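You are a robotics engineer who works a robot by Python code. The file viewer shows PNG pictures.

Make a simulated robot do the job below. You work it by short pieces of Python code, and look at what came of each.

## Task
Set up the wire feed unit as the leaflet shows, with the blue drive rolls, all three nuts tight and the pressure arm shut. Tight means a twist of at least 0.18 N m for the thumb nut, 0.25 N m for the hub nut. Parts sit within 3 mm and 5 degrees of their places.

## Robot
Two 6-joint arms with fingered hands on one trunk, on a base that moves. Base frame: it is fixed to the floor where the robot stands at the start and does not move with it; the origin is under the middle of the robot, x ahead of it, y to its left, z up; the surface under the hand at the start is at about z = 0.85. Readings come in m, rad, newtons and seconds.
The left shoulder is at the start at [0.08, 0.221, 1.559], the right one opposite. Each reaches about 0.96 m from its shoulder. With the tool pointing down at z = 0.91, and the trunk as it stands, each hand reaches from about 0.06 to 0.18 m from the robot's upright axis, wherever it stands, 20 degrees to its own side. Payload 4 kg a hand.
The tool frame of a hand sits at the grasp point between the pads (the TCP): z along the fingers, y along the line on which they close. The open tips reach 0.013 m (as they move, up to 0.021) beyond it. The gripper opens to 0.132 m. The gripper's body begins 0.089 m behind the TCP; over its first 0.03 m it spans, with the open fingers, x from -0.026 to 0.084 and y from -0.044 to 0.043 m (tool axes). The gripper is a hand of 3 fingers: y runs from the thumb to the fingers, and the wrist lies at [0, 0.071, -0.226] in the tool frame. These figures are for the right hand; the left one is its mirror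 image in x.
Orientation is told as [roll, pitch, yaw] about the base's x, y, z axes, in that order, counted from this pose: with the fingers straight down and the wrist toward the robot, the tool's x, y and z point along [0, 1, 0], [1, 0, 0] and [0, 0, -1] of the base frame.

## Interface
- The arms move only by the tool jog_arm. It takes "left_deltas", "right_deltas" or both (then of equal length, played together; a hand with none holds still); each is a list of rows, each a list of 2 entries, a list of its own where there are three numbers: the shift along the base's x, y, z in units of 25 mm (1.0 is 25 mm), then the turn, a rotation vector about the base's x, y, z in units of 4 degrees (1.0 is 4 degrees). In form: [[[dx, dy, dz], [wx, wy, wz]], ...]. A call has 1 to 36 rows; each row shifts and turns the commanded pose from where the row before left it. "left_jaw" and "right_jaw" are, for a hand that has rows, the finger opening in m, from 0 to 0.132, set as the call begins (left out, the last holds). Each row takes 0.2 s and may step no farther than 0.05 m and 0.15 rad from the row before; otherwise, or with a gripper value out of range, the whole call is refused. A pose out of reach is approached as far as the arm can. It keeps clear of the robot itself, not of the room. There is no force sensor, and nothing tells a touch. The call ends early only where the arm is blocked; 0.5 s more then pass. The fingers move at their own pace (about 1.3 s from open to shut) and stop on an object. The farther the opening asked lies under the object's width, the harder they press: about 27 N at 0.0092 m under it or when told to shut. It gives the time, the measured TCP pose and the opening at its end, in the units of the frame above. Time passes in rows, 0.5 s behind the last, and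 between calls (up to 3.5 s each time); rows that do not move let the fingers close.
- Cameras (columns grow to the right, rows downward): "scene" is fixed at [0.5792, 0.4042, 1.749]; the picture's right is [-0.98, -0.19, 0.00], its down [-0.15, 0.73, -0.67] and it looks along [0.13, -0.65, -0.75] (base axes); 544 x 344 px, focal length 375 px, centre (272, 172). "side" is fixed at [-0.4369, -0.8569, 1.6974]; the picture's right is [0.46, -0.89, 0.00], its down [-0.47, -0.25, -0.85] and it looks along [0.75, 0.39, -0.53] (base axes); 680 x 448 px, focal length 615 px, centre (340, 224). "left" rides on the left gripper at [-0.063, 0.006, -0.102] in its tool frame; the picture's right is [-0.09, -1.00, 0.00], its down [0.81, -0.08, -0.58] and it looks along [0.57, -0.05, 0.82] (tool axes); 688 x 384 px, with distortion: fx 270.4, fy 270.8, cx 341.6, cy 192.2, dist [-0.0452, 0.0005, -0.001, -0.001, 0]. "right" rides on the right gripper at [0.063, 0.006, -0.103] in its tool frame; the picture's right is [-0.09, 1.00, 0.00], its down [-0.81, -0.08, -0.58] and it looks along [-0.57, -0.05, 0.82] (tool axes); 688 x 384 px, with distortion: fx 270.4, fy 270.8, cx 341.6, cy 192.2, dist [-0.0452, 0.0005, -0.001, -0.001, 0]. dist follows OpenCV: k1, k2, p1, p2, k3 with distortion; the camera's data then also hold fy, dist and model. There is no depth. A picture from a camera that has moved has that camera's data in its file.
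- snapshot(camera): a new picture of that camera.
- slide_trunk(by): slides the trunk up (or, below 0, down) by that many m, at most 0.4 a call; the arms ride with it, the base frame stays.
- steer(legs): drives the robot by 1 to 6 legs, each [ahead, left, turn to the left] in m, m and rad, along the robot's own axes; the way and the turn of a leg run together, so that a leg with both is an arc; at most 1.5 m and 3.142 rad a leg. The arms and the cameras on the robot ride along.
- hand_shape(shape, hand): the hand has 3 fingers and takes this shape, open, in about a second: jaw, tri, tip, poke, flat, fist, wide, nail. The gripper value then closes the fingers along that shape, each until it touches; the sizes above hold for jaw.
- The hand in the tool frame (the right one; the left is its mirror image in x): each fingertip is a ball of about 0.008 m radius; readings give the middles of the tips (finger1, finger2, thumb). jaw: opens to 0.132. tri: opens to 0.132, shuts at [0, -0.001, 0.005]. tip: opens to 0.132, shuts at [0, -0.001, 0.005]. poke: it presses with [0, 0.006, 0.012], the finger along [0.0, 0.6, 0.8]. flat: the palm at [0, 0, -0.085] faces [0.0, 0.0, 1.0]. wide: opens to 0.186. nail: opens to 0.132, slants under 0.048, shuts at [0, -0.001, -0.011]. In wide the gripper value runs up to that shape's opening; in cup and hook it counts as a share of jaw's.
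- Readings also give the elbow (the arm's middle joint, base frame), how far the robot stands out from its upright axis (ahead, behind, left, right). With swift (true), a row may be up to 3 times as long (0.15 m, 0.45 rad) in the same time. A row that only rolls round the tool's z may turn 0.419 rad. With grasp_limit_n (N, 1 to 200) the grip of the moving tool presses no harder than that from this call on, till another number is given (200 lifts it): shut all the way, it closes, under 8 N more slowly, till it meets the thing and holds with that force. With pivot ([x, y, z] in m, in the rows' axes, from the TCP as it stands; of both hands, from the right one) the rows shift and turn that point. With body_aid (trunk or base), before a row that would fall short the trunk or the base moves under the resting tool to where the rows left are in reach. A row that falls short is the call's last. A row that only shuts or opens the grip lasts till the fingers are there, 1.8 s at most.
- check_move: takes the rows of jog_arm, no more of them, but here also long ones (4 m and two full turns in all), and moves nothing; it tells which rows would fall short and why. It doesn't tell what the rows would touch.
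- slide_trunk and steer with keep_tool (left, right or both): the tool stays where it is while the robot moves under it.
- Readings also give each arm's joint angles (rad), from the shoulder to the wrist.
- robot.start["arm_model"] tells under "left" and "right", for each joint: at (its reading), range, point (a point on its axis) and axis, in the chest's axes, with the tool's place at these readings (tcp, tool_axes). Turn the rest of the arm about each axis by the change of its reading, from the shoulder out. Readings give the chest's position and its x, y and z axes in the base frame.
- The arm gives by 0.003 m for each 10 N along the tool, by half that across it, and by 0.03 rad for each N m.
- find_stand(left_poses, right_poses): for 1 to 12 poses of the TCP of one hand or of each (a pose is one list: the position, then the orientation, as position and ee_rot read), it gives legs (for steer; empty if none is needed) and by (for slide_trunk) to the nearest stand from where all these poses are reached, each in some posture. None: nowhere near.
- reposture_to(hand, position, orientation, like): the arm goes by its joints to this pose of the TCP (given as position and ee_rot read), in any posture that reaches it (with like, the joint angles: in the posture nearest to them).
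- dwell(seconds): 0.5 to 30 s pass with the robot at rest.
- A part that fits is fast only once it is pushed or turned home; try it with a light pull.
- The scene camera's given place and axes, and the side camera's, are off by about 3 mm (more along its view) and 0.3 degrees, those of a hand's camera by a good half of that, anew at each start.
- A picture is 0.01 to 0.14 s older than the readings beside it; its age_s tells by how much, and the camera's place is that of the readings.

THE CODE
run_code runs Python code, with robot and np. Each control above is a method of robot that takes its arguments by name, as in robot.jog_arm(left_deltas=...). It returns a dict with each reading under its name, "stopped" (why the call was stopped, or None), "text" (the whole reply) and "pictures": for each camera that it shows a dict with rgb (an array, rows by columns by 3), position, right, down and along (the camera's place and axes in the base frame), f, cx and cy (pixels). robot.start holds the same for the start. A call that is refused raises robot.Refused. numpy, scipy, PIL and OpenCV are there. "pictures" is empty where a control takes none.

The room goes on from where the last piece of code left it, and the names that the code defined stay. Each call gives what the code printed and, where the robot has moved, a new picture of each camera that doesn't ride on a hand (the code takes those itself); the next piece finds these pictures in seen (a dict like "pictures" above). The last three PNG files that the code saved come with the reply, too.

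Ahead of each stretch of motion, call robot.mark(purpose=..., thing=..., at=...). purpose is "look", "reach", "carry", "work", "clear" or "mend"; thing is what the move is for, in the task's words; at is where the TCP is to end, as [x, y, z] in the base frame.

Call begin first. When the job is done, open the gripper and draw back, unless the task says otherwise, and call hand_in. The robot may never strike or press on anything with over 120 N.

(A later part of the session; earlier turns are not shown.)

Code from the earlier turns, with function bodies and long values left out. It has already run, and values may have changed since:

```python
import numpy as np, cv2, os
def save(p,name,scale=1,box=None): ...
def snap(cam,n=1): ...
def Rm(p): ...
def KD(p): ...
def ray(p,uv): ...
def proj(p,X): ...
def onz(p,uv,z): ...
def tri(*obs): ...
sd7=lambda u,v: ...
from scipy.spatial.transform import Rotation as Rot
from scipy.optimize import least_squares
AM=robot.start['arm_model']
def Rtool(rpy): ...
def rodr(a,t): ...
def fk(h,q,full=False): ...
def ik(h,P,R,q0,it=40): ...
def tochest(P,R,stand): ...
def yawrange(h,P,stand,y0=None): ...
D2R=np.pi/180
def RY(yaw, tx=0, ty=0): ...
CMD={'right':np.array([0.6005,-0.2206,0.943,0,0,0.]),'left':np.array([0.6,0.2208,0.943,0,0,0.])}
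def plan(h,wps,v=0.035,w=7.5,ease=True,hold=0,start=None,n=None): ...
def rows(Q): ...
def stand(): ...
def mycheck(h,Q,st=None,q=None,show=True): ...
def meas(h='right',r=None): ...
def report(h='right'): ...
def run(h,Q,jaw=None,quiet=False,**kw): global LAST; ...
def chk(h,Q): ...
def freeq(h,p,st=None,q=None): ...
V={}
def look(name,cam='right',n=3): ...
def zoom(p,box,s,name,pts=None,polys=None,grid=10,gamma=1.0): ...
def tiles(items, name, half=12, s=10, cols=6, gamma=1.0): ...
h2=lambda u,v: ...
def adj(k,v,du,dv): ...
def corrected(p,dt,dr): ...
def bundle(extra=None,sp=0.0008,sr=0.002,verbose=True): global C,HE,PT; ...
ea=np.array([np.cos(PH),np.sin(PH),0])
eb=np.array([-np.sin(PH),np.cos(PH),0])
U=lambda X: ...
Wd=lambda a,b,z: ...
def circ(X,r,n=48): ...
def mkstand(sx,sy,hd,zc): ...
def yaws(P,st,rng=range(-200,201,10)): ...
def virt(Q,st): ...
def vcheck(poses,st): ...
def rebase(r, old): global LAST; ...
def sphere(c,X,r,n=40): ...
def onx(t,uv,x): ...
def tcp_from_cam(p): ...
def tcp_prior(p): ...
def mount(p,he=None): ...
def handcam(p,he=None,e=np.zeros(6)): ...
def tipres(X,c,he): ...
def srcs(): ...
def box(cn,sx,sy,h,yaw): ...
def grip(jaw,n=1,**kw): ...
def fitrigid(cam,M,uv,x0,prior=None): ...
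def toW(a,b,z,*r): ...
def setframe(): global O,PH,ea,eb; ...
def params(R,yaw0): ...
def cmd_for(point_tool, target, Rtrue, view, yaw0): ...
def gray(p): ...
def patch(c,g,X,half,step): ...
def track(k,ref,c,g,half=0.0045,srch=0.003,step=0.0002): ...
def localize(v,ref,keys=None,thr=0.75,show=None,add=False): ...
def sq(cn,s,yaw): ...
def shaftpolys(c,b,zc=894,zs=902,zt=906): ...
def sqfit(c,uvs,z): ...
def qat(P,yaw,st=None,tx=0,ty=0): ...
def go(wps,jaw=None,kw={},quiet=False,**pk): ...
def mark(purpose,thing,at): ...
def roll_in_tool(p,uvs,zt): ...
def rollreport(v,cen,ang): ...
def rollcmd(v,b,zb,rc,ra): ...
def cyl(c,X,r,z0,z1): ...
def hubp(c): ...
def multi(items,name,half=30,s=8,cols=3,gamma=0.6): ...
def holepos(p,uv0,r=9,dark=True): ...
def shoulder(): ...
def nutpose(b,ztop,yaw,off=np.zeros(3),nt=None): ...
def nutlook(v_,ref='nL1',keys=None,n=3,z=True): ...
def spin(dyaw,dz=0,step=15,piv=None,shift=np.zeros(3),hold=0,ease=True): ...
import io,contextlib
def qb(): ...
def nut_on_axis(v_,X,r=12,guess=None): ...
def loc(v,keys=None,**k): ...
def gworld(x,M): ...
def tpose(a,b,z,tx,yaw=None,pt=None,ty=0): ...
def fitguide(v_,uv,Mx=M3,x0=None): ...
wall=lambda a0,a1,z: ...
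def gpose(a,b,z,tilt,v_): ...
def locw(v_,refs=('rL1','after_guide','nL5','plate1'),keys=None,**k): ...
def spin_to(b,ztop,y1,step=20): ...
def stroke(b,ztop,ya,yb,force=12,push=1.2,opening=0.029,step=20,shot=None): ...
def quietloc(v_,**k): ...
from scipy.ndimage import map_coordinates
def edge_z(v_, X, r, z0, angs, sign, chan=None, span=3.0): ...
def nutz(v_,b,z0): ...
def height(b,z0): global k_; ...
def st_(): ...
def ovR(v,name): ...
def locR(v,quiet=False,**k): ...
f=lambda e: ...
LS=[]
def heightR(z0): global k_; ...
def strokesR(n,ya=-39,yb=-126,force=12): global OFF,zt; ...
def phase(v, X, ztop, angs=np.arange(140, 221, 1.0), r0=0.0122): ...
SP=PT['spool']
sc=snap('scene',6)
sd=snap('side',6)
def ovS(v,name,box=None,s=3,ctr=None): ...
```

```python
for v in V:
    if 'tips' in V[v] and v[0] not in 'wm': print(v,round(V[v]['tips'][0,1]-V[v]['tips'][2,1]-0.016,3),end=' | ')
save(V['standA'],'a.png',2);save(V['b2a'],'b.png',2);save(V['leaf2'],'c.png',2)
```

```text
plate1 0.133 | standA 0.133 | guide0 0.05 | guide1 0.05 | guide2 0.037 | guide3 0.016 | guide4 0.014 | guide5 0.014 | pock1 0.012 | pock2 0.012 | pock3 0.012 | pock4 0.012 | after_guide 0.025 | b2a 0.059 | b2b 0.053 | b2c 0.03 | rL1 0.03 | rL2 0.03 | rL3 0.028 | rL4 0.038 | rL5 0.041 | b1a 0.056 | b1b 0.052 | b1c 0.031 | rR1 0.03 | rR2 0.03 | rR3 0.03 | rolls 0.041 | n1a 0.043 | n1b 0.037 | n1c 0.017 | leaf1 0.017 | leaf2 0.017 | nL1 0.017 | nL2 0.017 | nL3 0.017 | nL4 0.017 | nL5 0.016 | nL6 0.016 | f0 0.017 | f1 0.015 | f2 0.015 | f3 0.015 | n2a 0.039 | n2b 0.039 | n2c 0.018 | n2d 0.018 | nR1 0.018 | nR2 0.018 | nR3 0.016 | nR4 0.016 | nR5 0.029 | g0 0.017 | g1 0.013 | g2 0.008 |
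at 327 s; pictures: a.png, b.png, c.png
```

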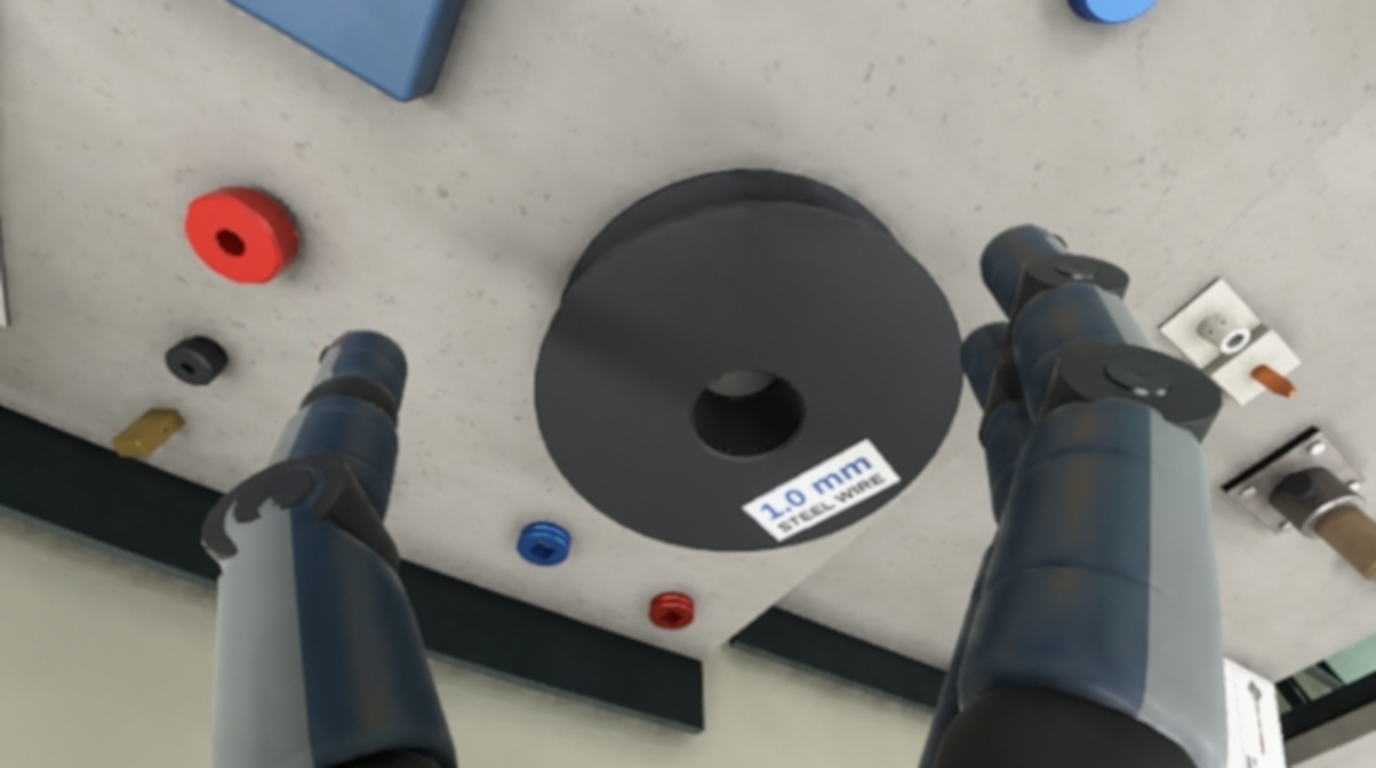

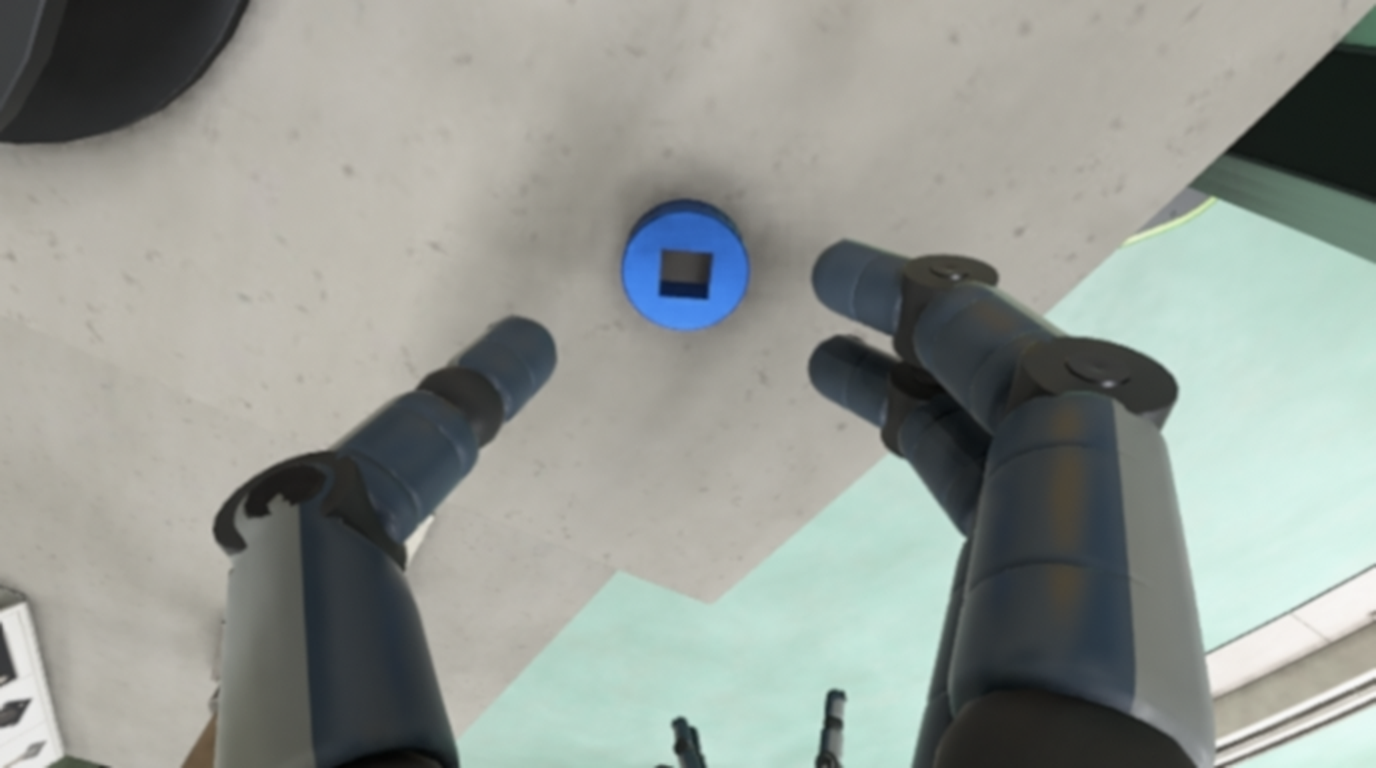

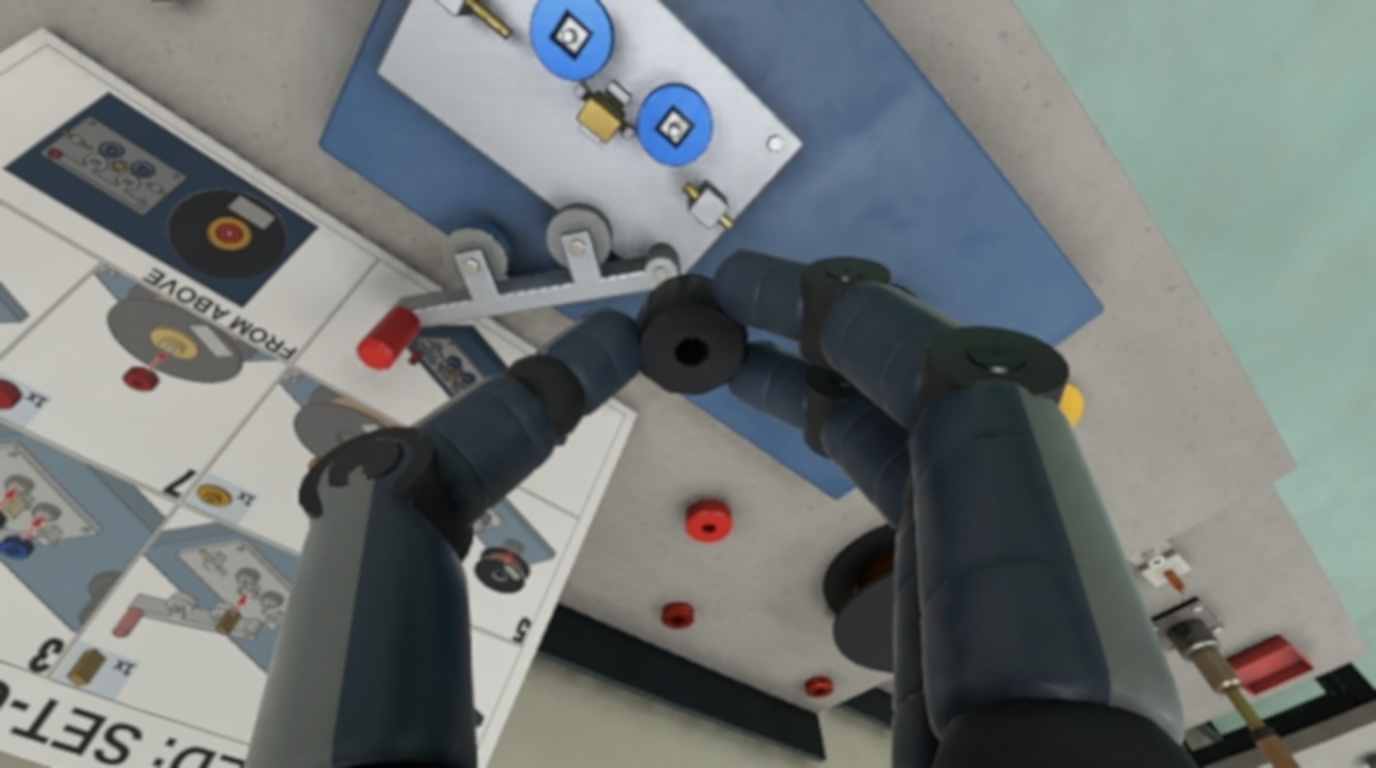

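```python
def onx(m,uv,x):
    o,d=ray(m,np.array(uv,float)/2-0.25);return ((o+d*(x-o[0])/d[0])*1e3).round(1)
for v,dip,pip,tip,tdip,tpip,ttip in (('standA',(1076,268),(1138,374),(1025,266),(350,388),(285,490),(366,368)),('b2a',(950,268),(1096,364),(848,277),(452,383),(287,485),(518,354)),('leaf2',(845,270),(998,356),(752,288),(535,370),(368,455),(604,347))):
    m=mount(V[v]);print(v,V[v]['tips'][0]*1e3,'tip',onx(m,tip,0.012),'DIP',onx(m,dip,0.0225),'PIP',onx(m,pip,0.0235),'| thumb',V[v]['tips'][2]*1e3,onx(m,ttip,0),onx(m,tdip,0.008),onx(m,tpip,0.0115))
```

```text
standA [12.3 74.3  5.1] tip [12.  73.1  3. ] DIP [ 22.5  66.2 -21.3] PIP [ 23.5  55.1 -51.7] | thumb [  0.4 -75.    3.6] [  0.  -75.    4.3] [  8.  -64.2 -16.5] [ 11.5 -56.  -47.9]
b2a [12.3 37.1  4.5] tip [12.  36.5  4.6] DIP [ 22.5  47.2 -17.5] PIP [ 23.5  51.8 -49.1] | thumb [ -0.4 -38.2   3.5] [  0.  -37.9   4.7] [  8.  -42.8 -17.8] [ 11.5 -56.4 -46.9]
leaf2 [11.9 16.1  5.1] tip [12.  16.1  3.3] DIP [ 22.5  30.4 -14.9] PIP [ 23.5  41.6 -45.8] | thumb [  0.2 -17.2   3.5] [  0.  -17.7   4.6] [  8.  -27.2 -15.6] [ 11.5 -46.4 -41.3]
at 327 s; pictures: none, as the robot has not moved
```

```python
HUB=PT['hub'].copy();YC=0.0604
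def okq(P,yaw,st,tx=0):
    Pc,Rc=tochest(P,RY(yaw,tx),st);dirn=np.arctan2(Pc[1]+0.22,Pc[0]-0.074);rel=(yaw*D2R-st[2]-dirn+np.pi)%(2*np.pi)-np.pi
    q,e=ik('right',Pc,Rc,[-dirn,.4,0,1.2,0,-1.5,-rel*0.95])
    return e<5e-4 and -1.98<q[5]<-0.1 and q[3]>0.25 and abs(q[0])<1.84,rel/D2R
def yset(X,z,st,off=0.0,step=10):
    s=[]
    for y in range(-210,211,step):
        P=np.r_[X[:2],z]-RY(y)[:,1]*off
        Pc,_=tochest(P,RY(y),st);dirn=np.arctan2(Pc[1]+0.22,Pc[0]-0.074)
        if abs(y*D2R-st[2]-dirn)>np.pi: continue
        if okq(P,y,st)[0]:
            if s and s[-1][1]==y-step: s[-1][1]=y
            else: s.append([y,y])
    return s
print(AM['right']['range'])
import time;t0=time.time()
for a,b in ((-262,218),(-330,250),(-400,300),(-350,380),(-450,250)):
    sh=Wd(a,b,0)
    for zc in (1.584,1.52):
        st=mkstand(sh[0],sh[1],28,zc)
        print((a,b,zc),'spool',yset(SP,0.899,st,YC),yset(SP,0.93,st,YC),'hub',yset(HUB,1.04,st,YC),yset(HUB,0.957,st,YC),'nut',yset(HUB,0.98,st))
    print(time.time()-t0)
```

```text
[[-1.8675, 1.8675], [-1.15192, 2.16421], [0.0, 0.0], [0.03491, 2.56563], [-2.86234, 2.86234], [-2.00713, 2.00713], [-3.00197, 3.00197]]
(-262, 218, 1.584) spool [[-170, 170]] [[-170, -30], [30, 170]] hub [[-200, -110], [50, 140]] [[-200, -90], [30, 140]] nut [[-200, -110], [50, 140]]
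(-262, 218, 1.52) spool [[-170, -40], [50, 170]] [[-170, -50], [60, 170]] hub [[-200, -120], [60, 140]] [[-200, -110], [40, 140]] nut [[-200, -120], [60, 140]]
5.9540510177612305
(-330, 250, 1.584) spool [[-180, -180], [170, 170]] [[-170, 170]] hub [[-200, -120], [40, 130]] [[-210, -100], [20, 130]] nut [[-210, -110], [40, 130]]
(-330, 250, 1.52) spool [[-170, -30], [30, 170]] [[-170, -50], [40, 170]] hub [[-200, -130], [60, 130]] [[-200, -110], [40, 130]] nut [[-210, -130], [50, 130]]
12.824555397033691
(-400, 300, 1.584) spool [] [] hub [[-210, -120], [30, 130]] [[-210, -100], [20, 130]] nut [[-210, -110], [30, 130]]
(-400, 300, 1.52) spool [[-180, -150], [130, 160]] [[-180, 160]] hub [[-210, -130], [50, 120]] [[-210, -120], [30, 130]] nut [[-210, -130], [40, 130]]
19.726840496063232
(-350, 380, 1.584) spool [[-190, 150]] [[-190, -30], [0, 150]] hub [[-210, -130], [20, 110]] [[-210, -110], [0, 110]] nut [[-210, -130], [20, 110]]
(-350, 380, 1.52) spool [[-190, -60], [30, 150]] [[-190, -70], [40, 150]] hub [[-210, -140], [30, 110]] [[-210, -130], [20, 110]] nut [[-210, -140], [30, 110]]
24.50754690170288
(-450, 250, 1.584) spool [] [] hub [[-200, -110], [40, 130]] [[-200, -90], [20, 130]] nut [[-200, -100], [30, 130]]
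(-450, 250, 1.52) spool [] [] hub [[-200, -120], [50, 130]] [[-200, -110], [40, 130]] nut [[-200, -120], [50, 130]]
32.448898792266846
at 327 s; pictures: none, as the robot has not moved
```

```python
mark('clear','second thumb nut',Wd(0,-30,960))
c0=CMD['right'].copy()
up=c0.copy();up[2]+=0.028;up[3]=-98
Q=plan('right',[up],v=0.012);run('right',np.vstack([Q[:1],Q[:1],Q]),jaw=0.034,quiet=True);st_()
look('nuts',n=4);locR('nuts');save(V['nuts'],'a.png',2)
```

```text
yaw -98.0 rot err [-0.14  0.16 -0.09] open 0.0331 err [ 5.4  2.  -0.2] [[0.0126, 0.0243, 0.0051], [-0.0125, 0.0247, 0.0044], [-0.0003, -0.0267, 0.0045]] [1.204, 0.421, 0.0, 1.042, 0.592, -1.836, 1.045] None
nuts {'r_boltL': (0.98, 0.1), 'r_plFL': (1.0, 0.2), 'r_plBR': (1.0, 0.2), 'r_baFR': (1.0, 0.3), 'r_nutL': (0.98, 0.5), 'r_wL': (0.9, 0.5), 'r_wB': (0.98, 0.1)}
  true-cmd mm [ 5.   2.5 -1.3] deg [-0.24  0.17 -0.1 ] corr [-0.1  0.4 -0.8]
at 329 s; pictures: scene, side, a.png
```

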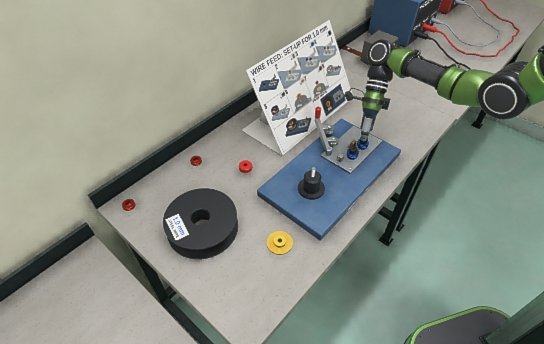

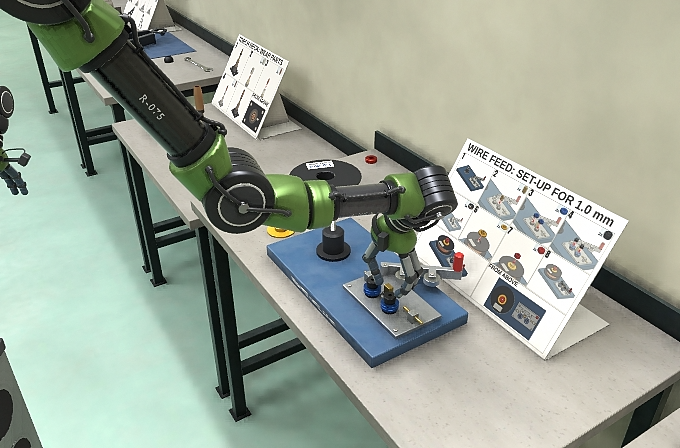

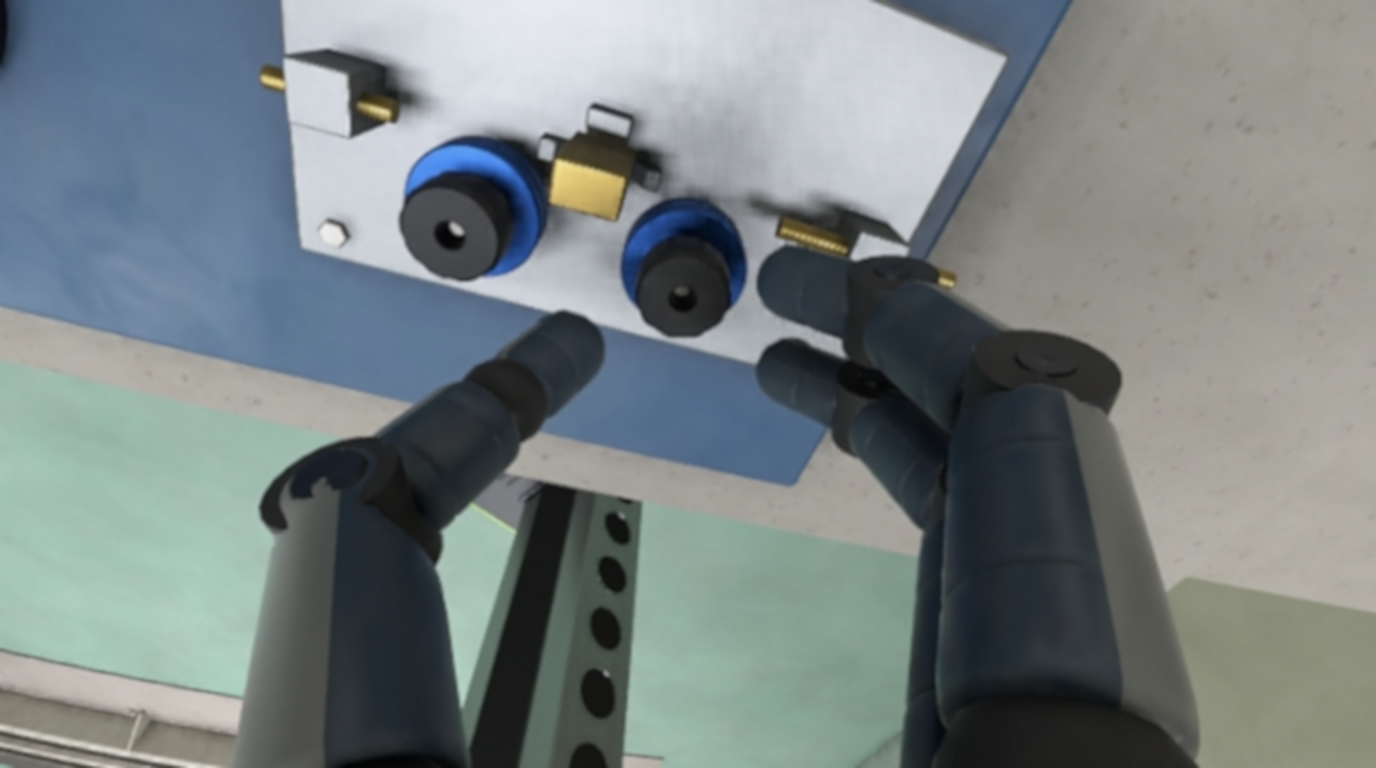

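```python
OFF=np.array([5,2.5,-1.3])*1e-3
mark('reach','spool',np.r_[SP[:2]-RY(18)[:2,1]*YC,0.899])
go([np.r_[Wd(-25,60,990)-OFF,-104,0,0],np.r_[Wd(-70,250,1010)-OFF,-100,0,0]],jaw=0.095,v=0.045)
sh=U(shoulder());d=ea*(-262-sh[0])/1e3+eb*(218-sh[1])/1e3;hd=stand()[2]
leg=[float(d[0]*np.cos(hd)+d[1]*np.sin(hd)),float(-d[0]*np.sin(hd)+d[1]*np.cos(hd)),0.0];print(sh,leg)
r=robot.steer(legs=[leg]);rebase(r,None);report();print(U(shoulder()),stand(),U(CMD['right'][:3]))
look('sp0',n=3);save(V['sp0'],'a.png',2)
```

```text
t 332.2 stopped None | cmd [   0.536    -0.2314    1.0113 -100.        0.        0.    ] 
  err mm [ 5.5  1.3 -0.2] deg [-0.1   0.43 -0.33] open 0.096 chest [-0.1171, -0.0734, 1.5827] 
  q [0.632, 0.264, 0.0, 1.438, 0.7, -1.651, 1.686] tips [[0.0116, 0.0547, 0.0055], [-0.012, 0.0551, 0.0048], [-0.0002, -0.0569, 0.0053]]
[-487.1657    0.0353    0.    ] [0.30377226998114487, -0.07701053926225734, 0.0]
t 335.2 stopped None | cmd [   0.8532   -0.158     1.0112 -100.6687    0.        0.    ] 
  err mm [0. 0. 0.] deg [-0.16  0.38 -0.  ] open 0.096 chest [0.1958, 0.0037, 1.5844] 
  q [0.632, 0.265, 0.0, 1.436, 0.7, -1.651, 1.684] tips [[0.0116, 0.0547, 0.0055], [-0.012, 0.0551, 0.0048], [-0.0002, -0.0569, 0.0053]]
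[-261.0715  221.7575    0.    ] (0.1888, 0.0026, 0.479, 1.5844) [ 163.0186  469.5941 1011.2   ]
at 335 s; pictures: scene, side, a.png
```

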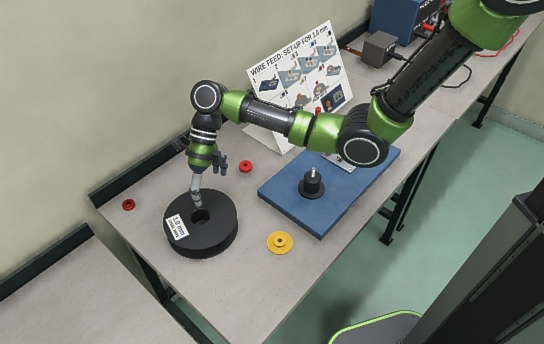

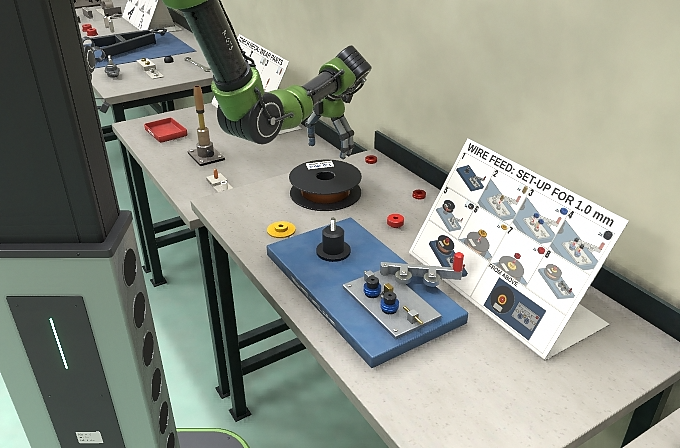

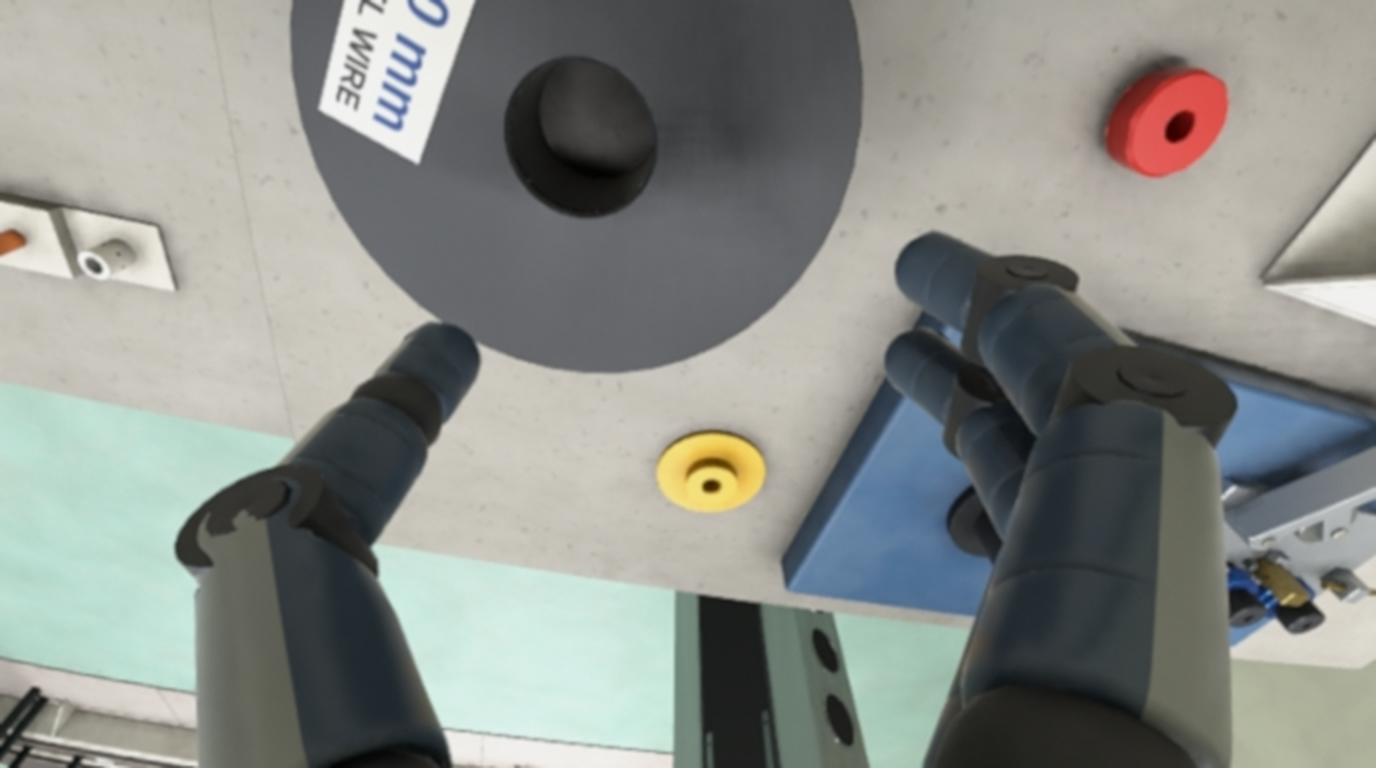

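```python
p=V['sp0']
def manloc(v,man,w=0.5):
    p=V[v];Xs=np.array([PT[k] for k in man]);uv=np.array(list(man.values()))
    f=lambda e:np.r_[((np.atleast_2d(proj(handcam(p,None,e),Xs))-uv)/w).ravel(),e[:3]/0.001,e[3:]/0.002]
    s=least_squares(f,np.zeros(6),loss='cauchy',f_scale=2,x_scale=0.001);C[v]=handcam(p,None,s.x);c=C[v]
    P,R=c['pose'];print(v,{k:(proj(c,PT[k])-man[k]).round(1) for k in man},'corr',(s.x[:3]*1e3).round(1),'true-cmd',((P-p['cmd'][:3])*1e3).round(1));return c
c=manloc('sp0',{'yellow':(355.2,242.6),'hubnut':(589.5,63),'baFL':(393.5,294.5)})
def fitcirc(v,X0,r0,angs,sign,span=0.004,chan=None,fixr=False,cam=None):
    # edge points along radial lines in the plane z=X0[2], then a circle through them
    c=cam or C[v];img=np.asarray(V[v]['rgb']).astype(float);g=img.mean(2) if chan is None else img@np.array(chan,float)
    rs=np.linspace(-span,span,81)+r0;pts=[]
    for t in np.radians(angs):
        Y=np.array(X0)+np.outer(rs,[np.cos(t),np.sin(t),0]);uv=proj(c,Y)
        if uv.min()<2 or uv[:,0].max()>g.shape[1]-3 or uv[:,1].max()>g.shape[0]-3: continue
        dv=sign*np.gradient(map_coordinates(g,[uv[:,1],uv[:,0]],order=3));i=np.argmax(dv)
        if 2<i<78: w_=np.clip(dv-0.6*dv[i],0,None)*(abs(np.arange(81)-i)<15);pts.append((Y*w_[:,None]).sum(0)/w_.sum())
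    pts=np.array(pts)
    s=least_squares(lambda x:(np.hypot(pts[:,0]-x[0],pts[:,1]-x[1])-(r0 if fixr else x[2]))*1e3,[X0[0],X0[1],r0],loss='cauchy',f_scale=0.3,x_scale=0.001)
    return np.r_[s.x[:2],X0[2]],s.x[2],len(pts),np.median(abs(s.fun))
for z in (0.902,0.905):
    X0=np.r_[SP[:2],z]
    print(z,'rim',fitcirc('sp0',X0,0.1,np.arange(0,360,3),1),'bore',fitcirc('sp0',X0,0.0255,np.arange(0,360,5),1))
print('bore bottom',fitcirc('sp0',np.r_[SP[:2],0.850],0.0255,np.arange(0,360,5),-1))
A=onz(c,np.array([159.3,54.7]),0.904);B=onz(c,np.array([209.5,81.2]),0.904);D=onz(c,np.array([238.5,0]),0.904)
print('label edge',np.degrees(np.arctan2(*(A-B)[[1,0]])),np.degrees(np.arctan2(*(D-B)[[1,0]]))+90)
ovS('sp0','a.png',(130,0,450,200),4)
```

```text
sp0 {'yellow': array([1.5, 0.3]), 'hubnut': array([-0. , -0.1]), 'baFL': array([-0.5, -0.1])} corr [-0.4 -0.   0.1] true-cmd [-1.4  0.4 -0.2]
0.902 rim (array([ 0.8826, -0.1287,  0.902 ]), np.float64(0.10111779686040122), 75, np.float64(0.08892794959816652)) bore (array([ 0.8824, -0.1286,  0.902 ]), np.float64(0.02770392124830916), 72, np.float64(0.05268385259898055))
0.905 rim (array([ 0.883 , -0.1294,  0.905 ]), np.float64(0.09966727112638309), 74, np.float64(0.09381071434588772)) bore (array([ 0.8829, -0.1293,  0.905 ]), np.float64(0.027302869141623214), 72, np.float64(0.04743064818625228))
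bore bottom (array([ 0.8822, -0.1281,  0.85  ]), np.float64(0.02557649676264429), 60, np.float64(0.8949227860424649))
label edge 42.826933120491844 41.134069755718365
at 335 s; pictures: a.png
```

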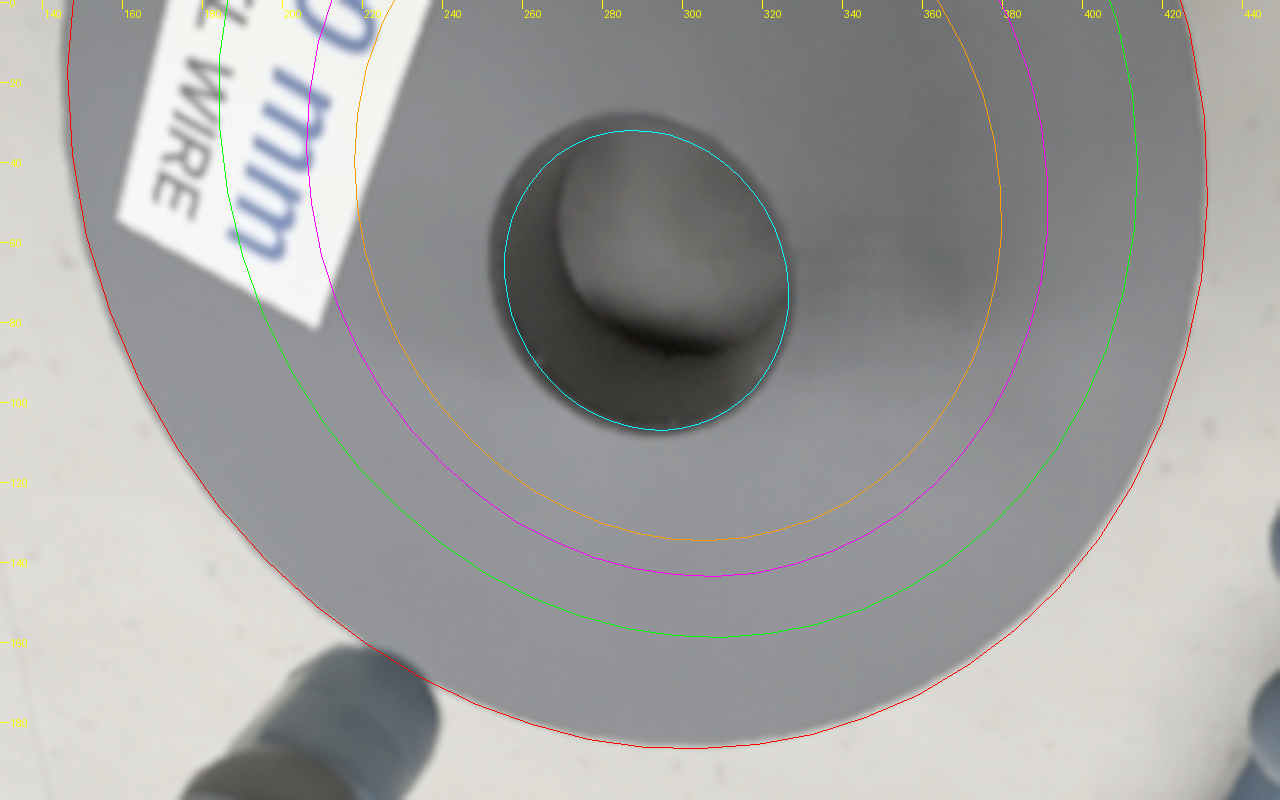

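```python
SP=np.array([0.8828,-0.1292,0.9045])
cs=C['scene'];L4=np.array([onz(cs,np.array(u,float),0.9045) for u in ((164.6,219),(178.2,213),(188.8,234.2),(176,240))]);m_=L4.mean(0)-SP
print('label dir from scene',np.degrees(np.arctan2(m_[1],m_[0])),np.hypot(*m_[:2]))
OFF=np.array([-1.0,0.3,-0.2])*1e-3
def sppose(ctr,z,yaw,tx=0,yc=YC): return np.r_[np.r_[ctr[:2],z]-RY(yaw)[:,1]*yc-OFF,yaw,tx,0]
w1=np.r_[0.845,-0.135,0.972,-50,-5,0];w2=sppose(SP,0.938,0,-4);T=sppose(SP,0.925,20)
Q=plan('right',[w1,w2,T],v=0.03,w=8.3);print(mycheck('right',Q)[0])
```

```text
label dir from scene 41.01288090832726 0.06492601344690065
[   0.853   -0.158    1.011 -100.669    0.       0.   ] [ 0.63  0.27  0.    1.41  0.7  -1.64  1.67] 0.0001
[  0.853  -0.156   1.008 -96.67   -0.628   0.   ] [ 0.62  0.29  0.    1.39  0.69 -1.67  1.62] 0.0000
[  0.852  -0.151   1.001 -88.664  -1.821   0.   ] [ 0.6   0.31  0.    1.34  0.67 -1.72  1.51] 0.0000
[  0.851  -0.146   0.995 -80.641  -2.891   0.   ] [ 0.58  0.33  0.    1.3   0.64 -1.77  1.39] 0.0000
[  0.85   -0.142   0.989 -72.596  -3.792   0.   ] [ 0.56  0.34  0.    1.26  0.6  -1.82  1.28] 0.0000
[  0.848  -0.139   0.983 -64.531  -4.475   0.   ] [ 0.54  0.36  0.    1.22  0.56 -1.87  1.15] 0.0000
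[  0.847  -0.136   0.977 -56.447  -4.892   0.   ] [ 0.53  0.37  0.    1.19  0.51 -1.91  1.03] 0.0000
[  0.845  -0.135   0.971 -48.354  -4.999   0.   ] [ 0.51  0.38  0.    1.15  0.46 -1.95  0.89] 0.0000
[  0.841  -0.133   0.965 -40.259  -4.964   0.   ] [ 0.5   0.39  0.    1.12  0.4  -1.98  0.76] 0.0000
[  0.837  -0.132   0.96  -32.165  -4.877   0.   ] [ 0.49  0.39  0.    1.1   0.34 -2.01  0.62] 0.0019
[  0.832  -0.131   0.954 -24.072  -4.739   0.   ] [ 0.47  0.39  0.    1.08  0.27 -2.01  0.48] 0.0111
[  0.828  -0.13    0.949 -15.979  -4.546   0.   ] [ 0.46  0.4   0.    1.07  0.19 -2.01  0.34] 0.0174
[ 0.825 -0.13   0.943 -7.888 -4.298  0.   ] [ 0.44  0.4   0.    1.04  0.11 -2.01  0.2 ] 0.0196
[ 0.823 -0.13   0.938  0.2   -3.991  0.   ] [ 0.43  0.41  0.    1.01  0.03 -2.01  0.05] 0.0170
[ 0.824 -0.134  0.933  8.216 -2.919  0.   ] [ 0.42  0.43  0.    0.96 -0.06 -2.01 -0.09] 0.0111
[ 0.826 -0.145  0.928 16.083 -1.018  0.   ] [ 0.42  0.47  0.    0.88 -0.16 -2.01 -0.24] 0.0011
[ 0.827 -0.15   0.925 20.     0.     0.   ] [ 0.42  0.49  0.    0.83 -0.21 -1.99 -0.31] 0.0000
0.01963139715603605
at 335 s; pictures: none, as the robot has not moved
```

```python
w1=np.r_[0.868,-0.150,0.962,-50,-4,0];w2=np.r_[0.853,-0.148,0.931,-5,-4,0];T=sppose(SP,0.923,23)
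Q=plan('right',[w1,w2,T],v=0.03,w=8.3);w,_=mycheck('right',Q)
if w<0.001:
    go([w1,w2,T],v=0.03,w=8.3)
    look('sp1',n=4);save(V['sp1'],'a.png',2)
```

```text
[   0.853   -0.158    1.011 -100.669    0.       0.   ] [ 0.63  0.27  0.    1.41  0.7  -1.64  1.67] 0.0001
[  0.856  -0.157   1.007 -96.559  -0.495   0.   ] [ 0.62  0.3   0.    1.37  0.69 -1.66  1.61] 0.0000
[  0.86   -0.155   0.998 -88.334  -1.45    0.   ] [ 0.61  0.33  0.    1.29  0.67 -1.71  1.48] 0.0000
[  0.863  -0.154   0.989 -80.101  -2.321   0.   ] [ 0.59  0.37  0.    1.22  0.64 -1.76  1.35] 0.0000
[  0.865  -0.152   0.981 -71.854  -3.059   0.   ] [ 0.58  0.4   0.    1.14  0.6  -1.8   1.22] 0.0000
[  0.867  -0.151   0.974 -63.594  -3.614   0.   ] [ 0.57  0.43  0.    1.08  0.55 -1.84  1.08] 0.0000
[  0.868  -0.15    0.966 -55.321  -3.938   0.   ] [ 0.55  0.46  0.    1.01  0.5  -1.87  0.94] 0.0000
[  0.868  -0.15    0.96  -47.042  -4.      0.   ] [ 0.54  0.49  0.    0.95  0.44 -1.89  0.8 ] 0.0000
[  0.867  -0.149   0.953 -38.762  -4.      0.   ] [ 0.53  0.51  0.    0.89  0.37 -1.91  0.66] 0.0000
[  0.864  -0.149   0.946 -30.483  -4.      0.   ] [ 0.52  0.52  0.    0.85  0.3  -1.93  0.52] 0.0000
[  0.861  -0.148   0.94  -22.203  -4.      0.   ] [ 0.5   0.53  0.    0.81  0.22 -1.94  0.38] 0.0000
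[  0.857  -0.148   0.935 -13.923  -4.      0.   ] [ 0.49  0.54  0.    0.8   0.14 -1.95  0.24] 0.0000
[ 0.853 -0.148  0.931 -5.644 -4.     0.   ] [ 0.48  0.53  0.    0.79  0.06 -1.95  0.11] 0.0000
[ 0.848 -0.149  0.928  2.62  -3.574  0.   ] [ 0.46  0.52  0.    0.8  -0.02 -1.96 -0.03] 0.0000
[ 0.841 -0.15   0.926 10.813 -2.388  0.   ] [ 0.45  0.51  0.    0.8  -0.1  -1.96 -0.16] 0.0000
[ 0.833 -0.152  0.924 18.942 -0.818  0.   ] [ 0.43  0.5   0.    0.81 -0.19 -1.97 -0.3 ] 0.0000
[ 0.828 -0.153  0.923 23.     0.     0.   ] [ 0.42  0.49  0.    0.82 -0.24 -1.97 -0.36] 0.0000
t 338.9 stopped None | cmd [ 0.8282 -0.1531  0.9232 23.      0.      0.    ] 
  err mm [-3.4 -0.3 -1.9] deg [-0.11 -0.17 -0.2 ] open 0.096 chest [0.1941, 0.0038, 1.5849] 
  q [0.424, 0.463, 0.0, 0.878, -0.239, -1.991, -0.363] tips [[0.0116, 0.0547, 0.0055], [-0.012, 0.0551, 0.0048], [-0.0002, -0.0569, 0.0053]]
at 339 s; pictures: scene, side, a.png
```

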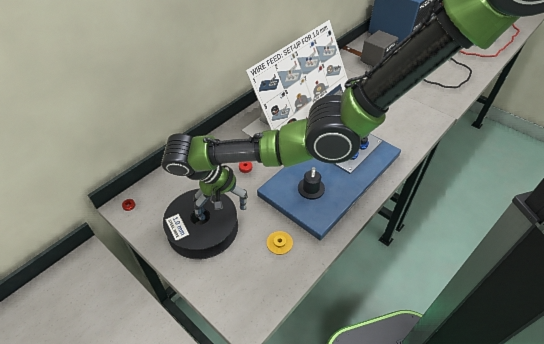

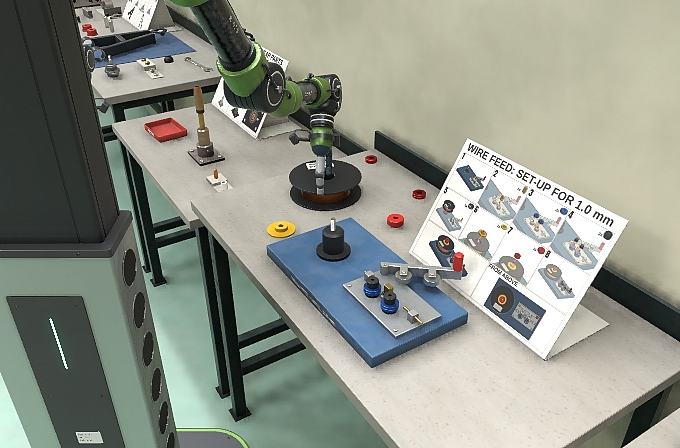

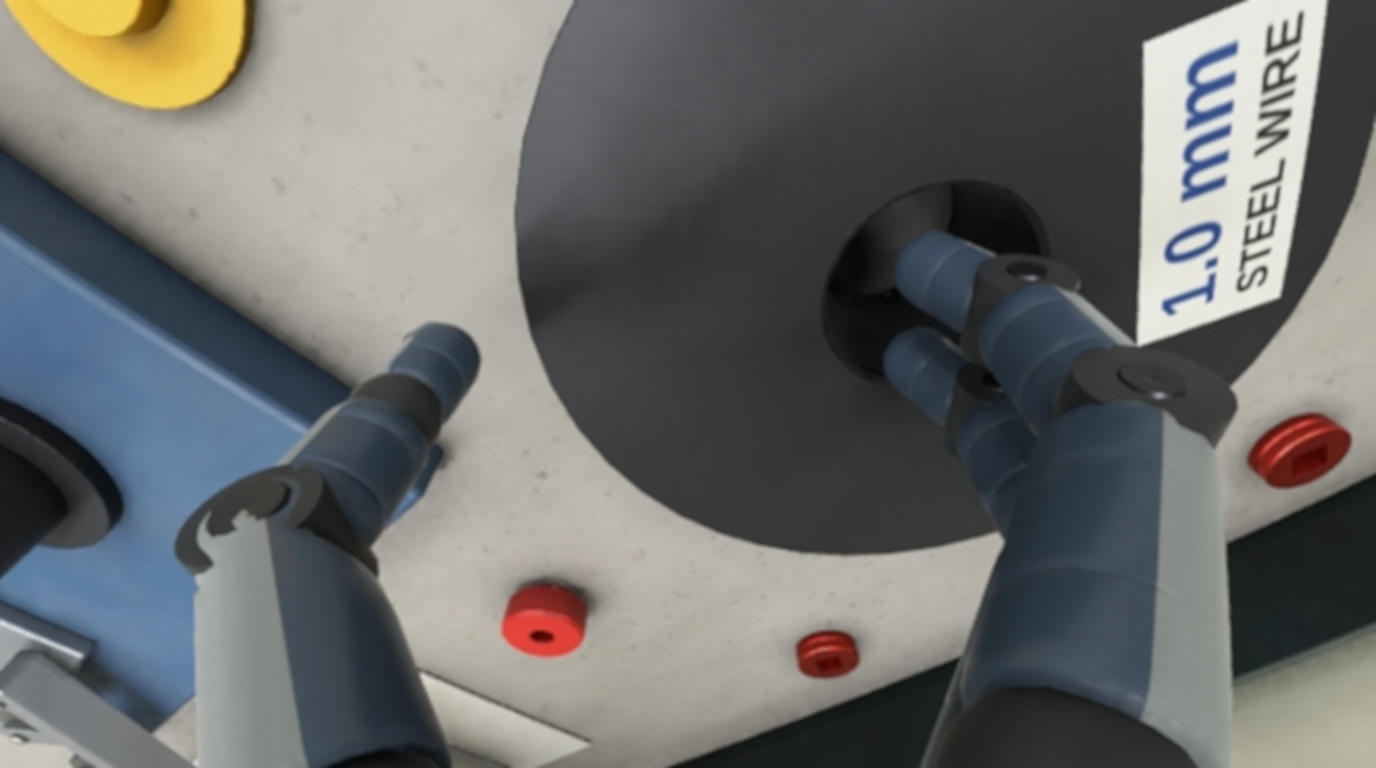

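```python
def rimfit(v,x0,arcs,tilt=False,r=0.1,span=0.005,show=None):
    # pose of the top rim in the tool frame: centre (m) and tilts about tool x, y (rad)
    m=mount(V[v]);g=gray(V[v]);x=np.array(list(x0)+[0]*(5-len(x0)),float)
    def ring(x,t,rr): return x[:3]+(Rot.from_rotvec([x[3],x[4],0]).as_matrix()@np.array([rr*np.cos(t),rr*np.sin(t),0*t*rr])).T
    for it in range(3):
        rs=np.linspace(-span,span,81)+r;E=[];T=[]
        for t in np.radians(arcs):
            uv=proj(m,ring(x,np.full(81,t),rs))
            if uv.min()<2 or uv[:,0].max()>685 or uv[:,1].max()>381: continue
            dv=np.gradient(map_coordinates(g,[uv[:,1],uv[:,0]],order=3));i=np.argmax(dv)
            if 2<i<78 and dv[i]>0.5: w_=np.clip(dv-0.6*dv[i],0,None)*(abs(np.arange(81)-i)<15);E.append((uv*w_[:,None]).sum(0)/w_.sum());T.append(t)
        E=np.array(E);rays=np.array([ray(m,e)[1] for e in E]);o=m['position']
        def f(y):
            xx=np.r_[y,x[len(y):]];n=Rot.from_rotvec([xx[3],xx[4],0]).as_matrix()[:,2];s=((xx[:3]-o)@n)/(rays@n)
            return (np.linalg.norm(o+rays*s[:,None]-xx[:3],axis=1)-r)*1e3
        s=least_squares(f,x if tilt else x[:3],loss='cauchy',f_scale=0.3,x_scale=0.001);x[:len(s.x)]=s.x
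    if show: zoom(V[v],(0,0,688,384),2,show,polys=[proj(m,ring(x,np.linspace(0,2*np.pi,100),r)),proj(m,ring(x,np.linspace(0,2*np.pi,60),0.0273))],pts=E[::3],grid=0,gamma=0.7)
    print(v,'centre',(x[:3]*1e3).round(1),'tilt',np.degrees(x[3:]).round(2),len(E),np.median(abs(s.fun)).round(2));return x
ARC=np.r_[np.arange(185,312,2),np.arange(62,112,2)]
x1=rimfit('sp1',[0,0.062,0.017],ARC,show='a.png');rimfit('sp1',x1,ARC,tilt=True)
c=manloc('sp1',{'hubnut':(270.7,317.5),'red2':(414,330.5),'red1':(654,228.5)});P,R=c['pose'];print(P+R@x1[:3],R.T@(SP-P)*1e3)
```

```text
sp1 centre [-0.7 61.3 18.3] tilt [0. 0.] 78 0.08
sp1 centre [-0.7 61.5 18.1] tilt [0.16 0.19] 78 0.09
sp1 {'hubnut': array([ 0.1, -0.7]), 'red2': array([0.3, 0.8]), 'red1': array([-0.1,  0.2])} corr [ 1.3 -0.6  0.4] true-cmd [-2.1 -1.1 -1.2]
[ 0.8831 -0.1312  0.9042] [ 1.2531 61.8028 17.9129]
at 339 s; pictures: a.png
```

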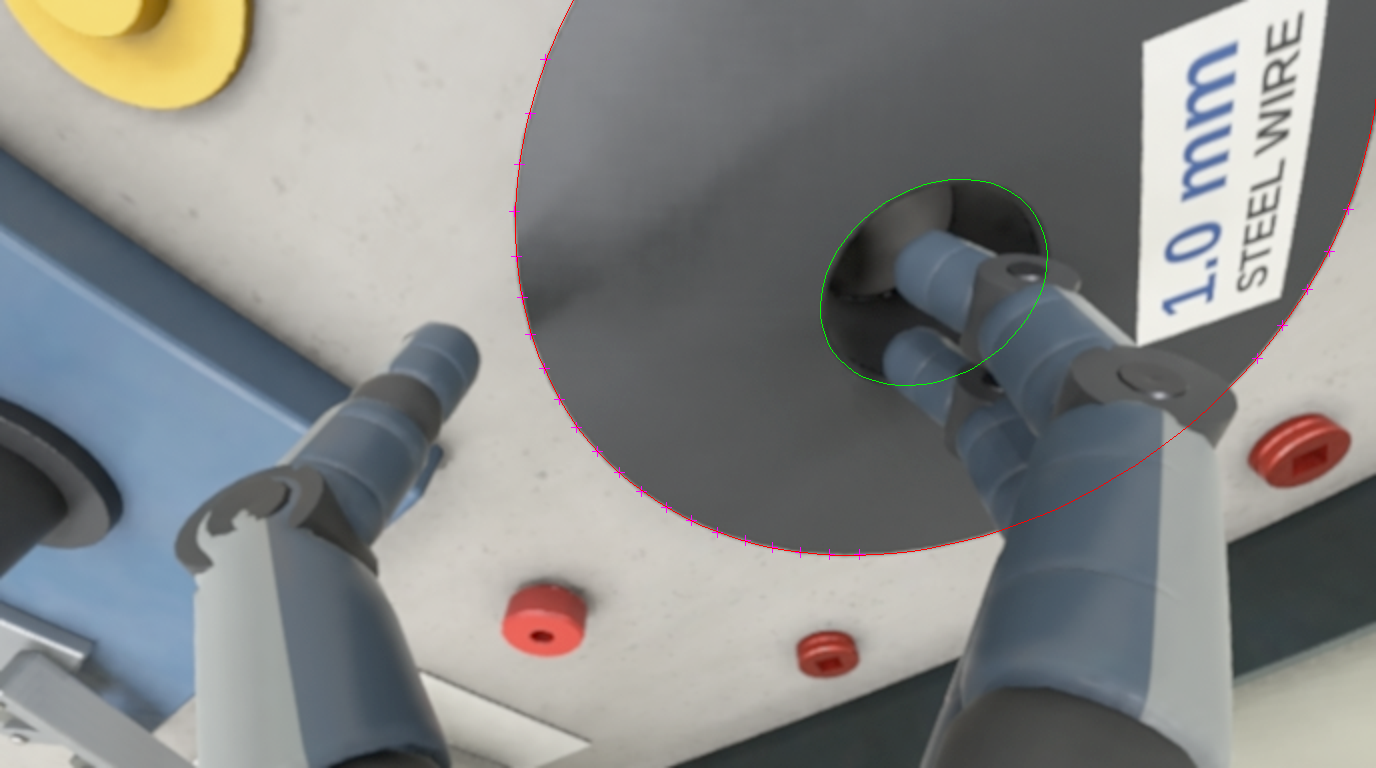

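```python
c0=CMD['right'].copy();T=c0.copy();T[:3]+=R@(x1[:3]-np.array([0,0.0602,-0.005]))
go([T],v=0.009)
look('sp2',n=3);x2=rimfit('sp2',[0,0.0602,-0.005],ARC)
if abs(x2[0])<0.0025 and abs(x2[1]-0.0602)<0.003 and abs(x2[2]+0.005)<0.003:
    grip(0.0,grasp_limit_n=200);look('sp3',n=3);x3=rimfit('sp3',x2,ARC,tilt=True,show='a.png')
```

```text
t 340.2 stopped None | cmd [ 0.8296 -0.1533  0.8999 23.      0.      0.    ] 
  err mm [-2.2 -0.8 -0.1] deg [-0.2  -0.27 -0.25] open 0.096 chest [0.1943, 0.0037, 1.5849] 
  q [0.426, 0.51, 0.0, 0.728, -0.23, -1.894, -0.337] tips [[0.0116, 0.0547, 0.0055], [-0.012, 0.0551, 0.0048], [-0.0002, -0.0569, 0.0053]]
sp2 centre [ 0.8 60.5 -4.1] tilt [0. 0.] 67 0.07
t 341.7 stopped None | cmd [ 0.8296 -0.1533  0.8999 23.      0.      0.    ] 
  err mm [-1.9 -0.4 -1.7] deg [ 0.06 -0.72 -0.43] open 0.0661 chest [0.1942, 0.0035, 1.5848] 
  q [0.426, 0.503, 0.0, 0.742, -0.227, -1.888, -0.337] tips [[0.0117, 0.0418, 0.0055], [-0.0117, 0.0438, 0.0043], [-0.0004, -0.0424, 0.003]]
sp3 centre [ 0.7 60.3 -4.8] tilt [0.39 0.14] 64 0.07
at 342 s; pictures: scene, side, a.png
```

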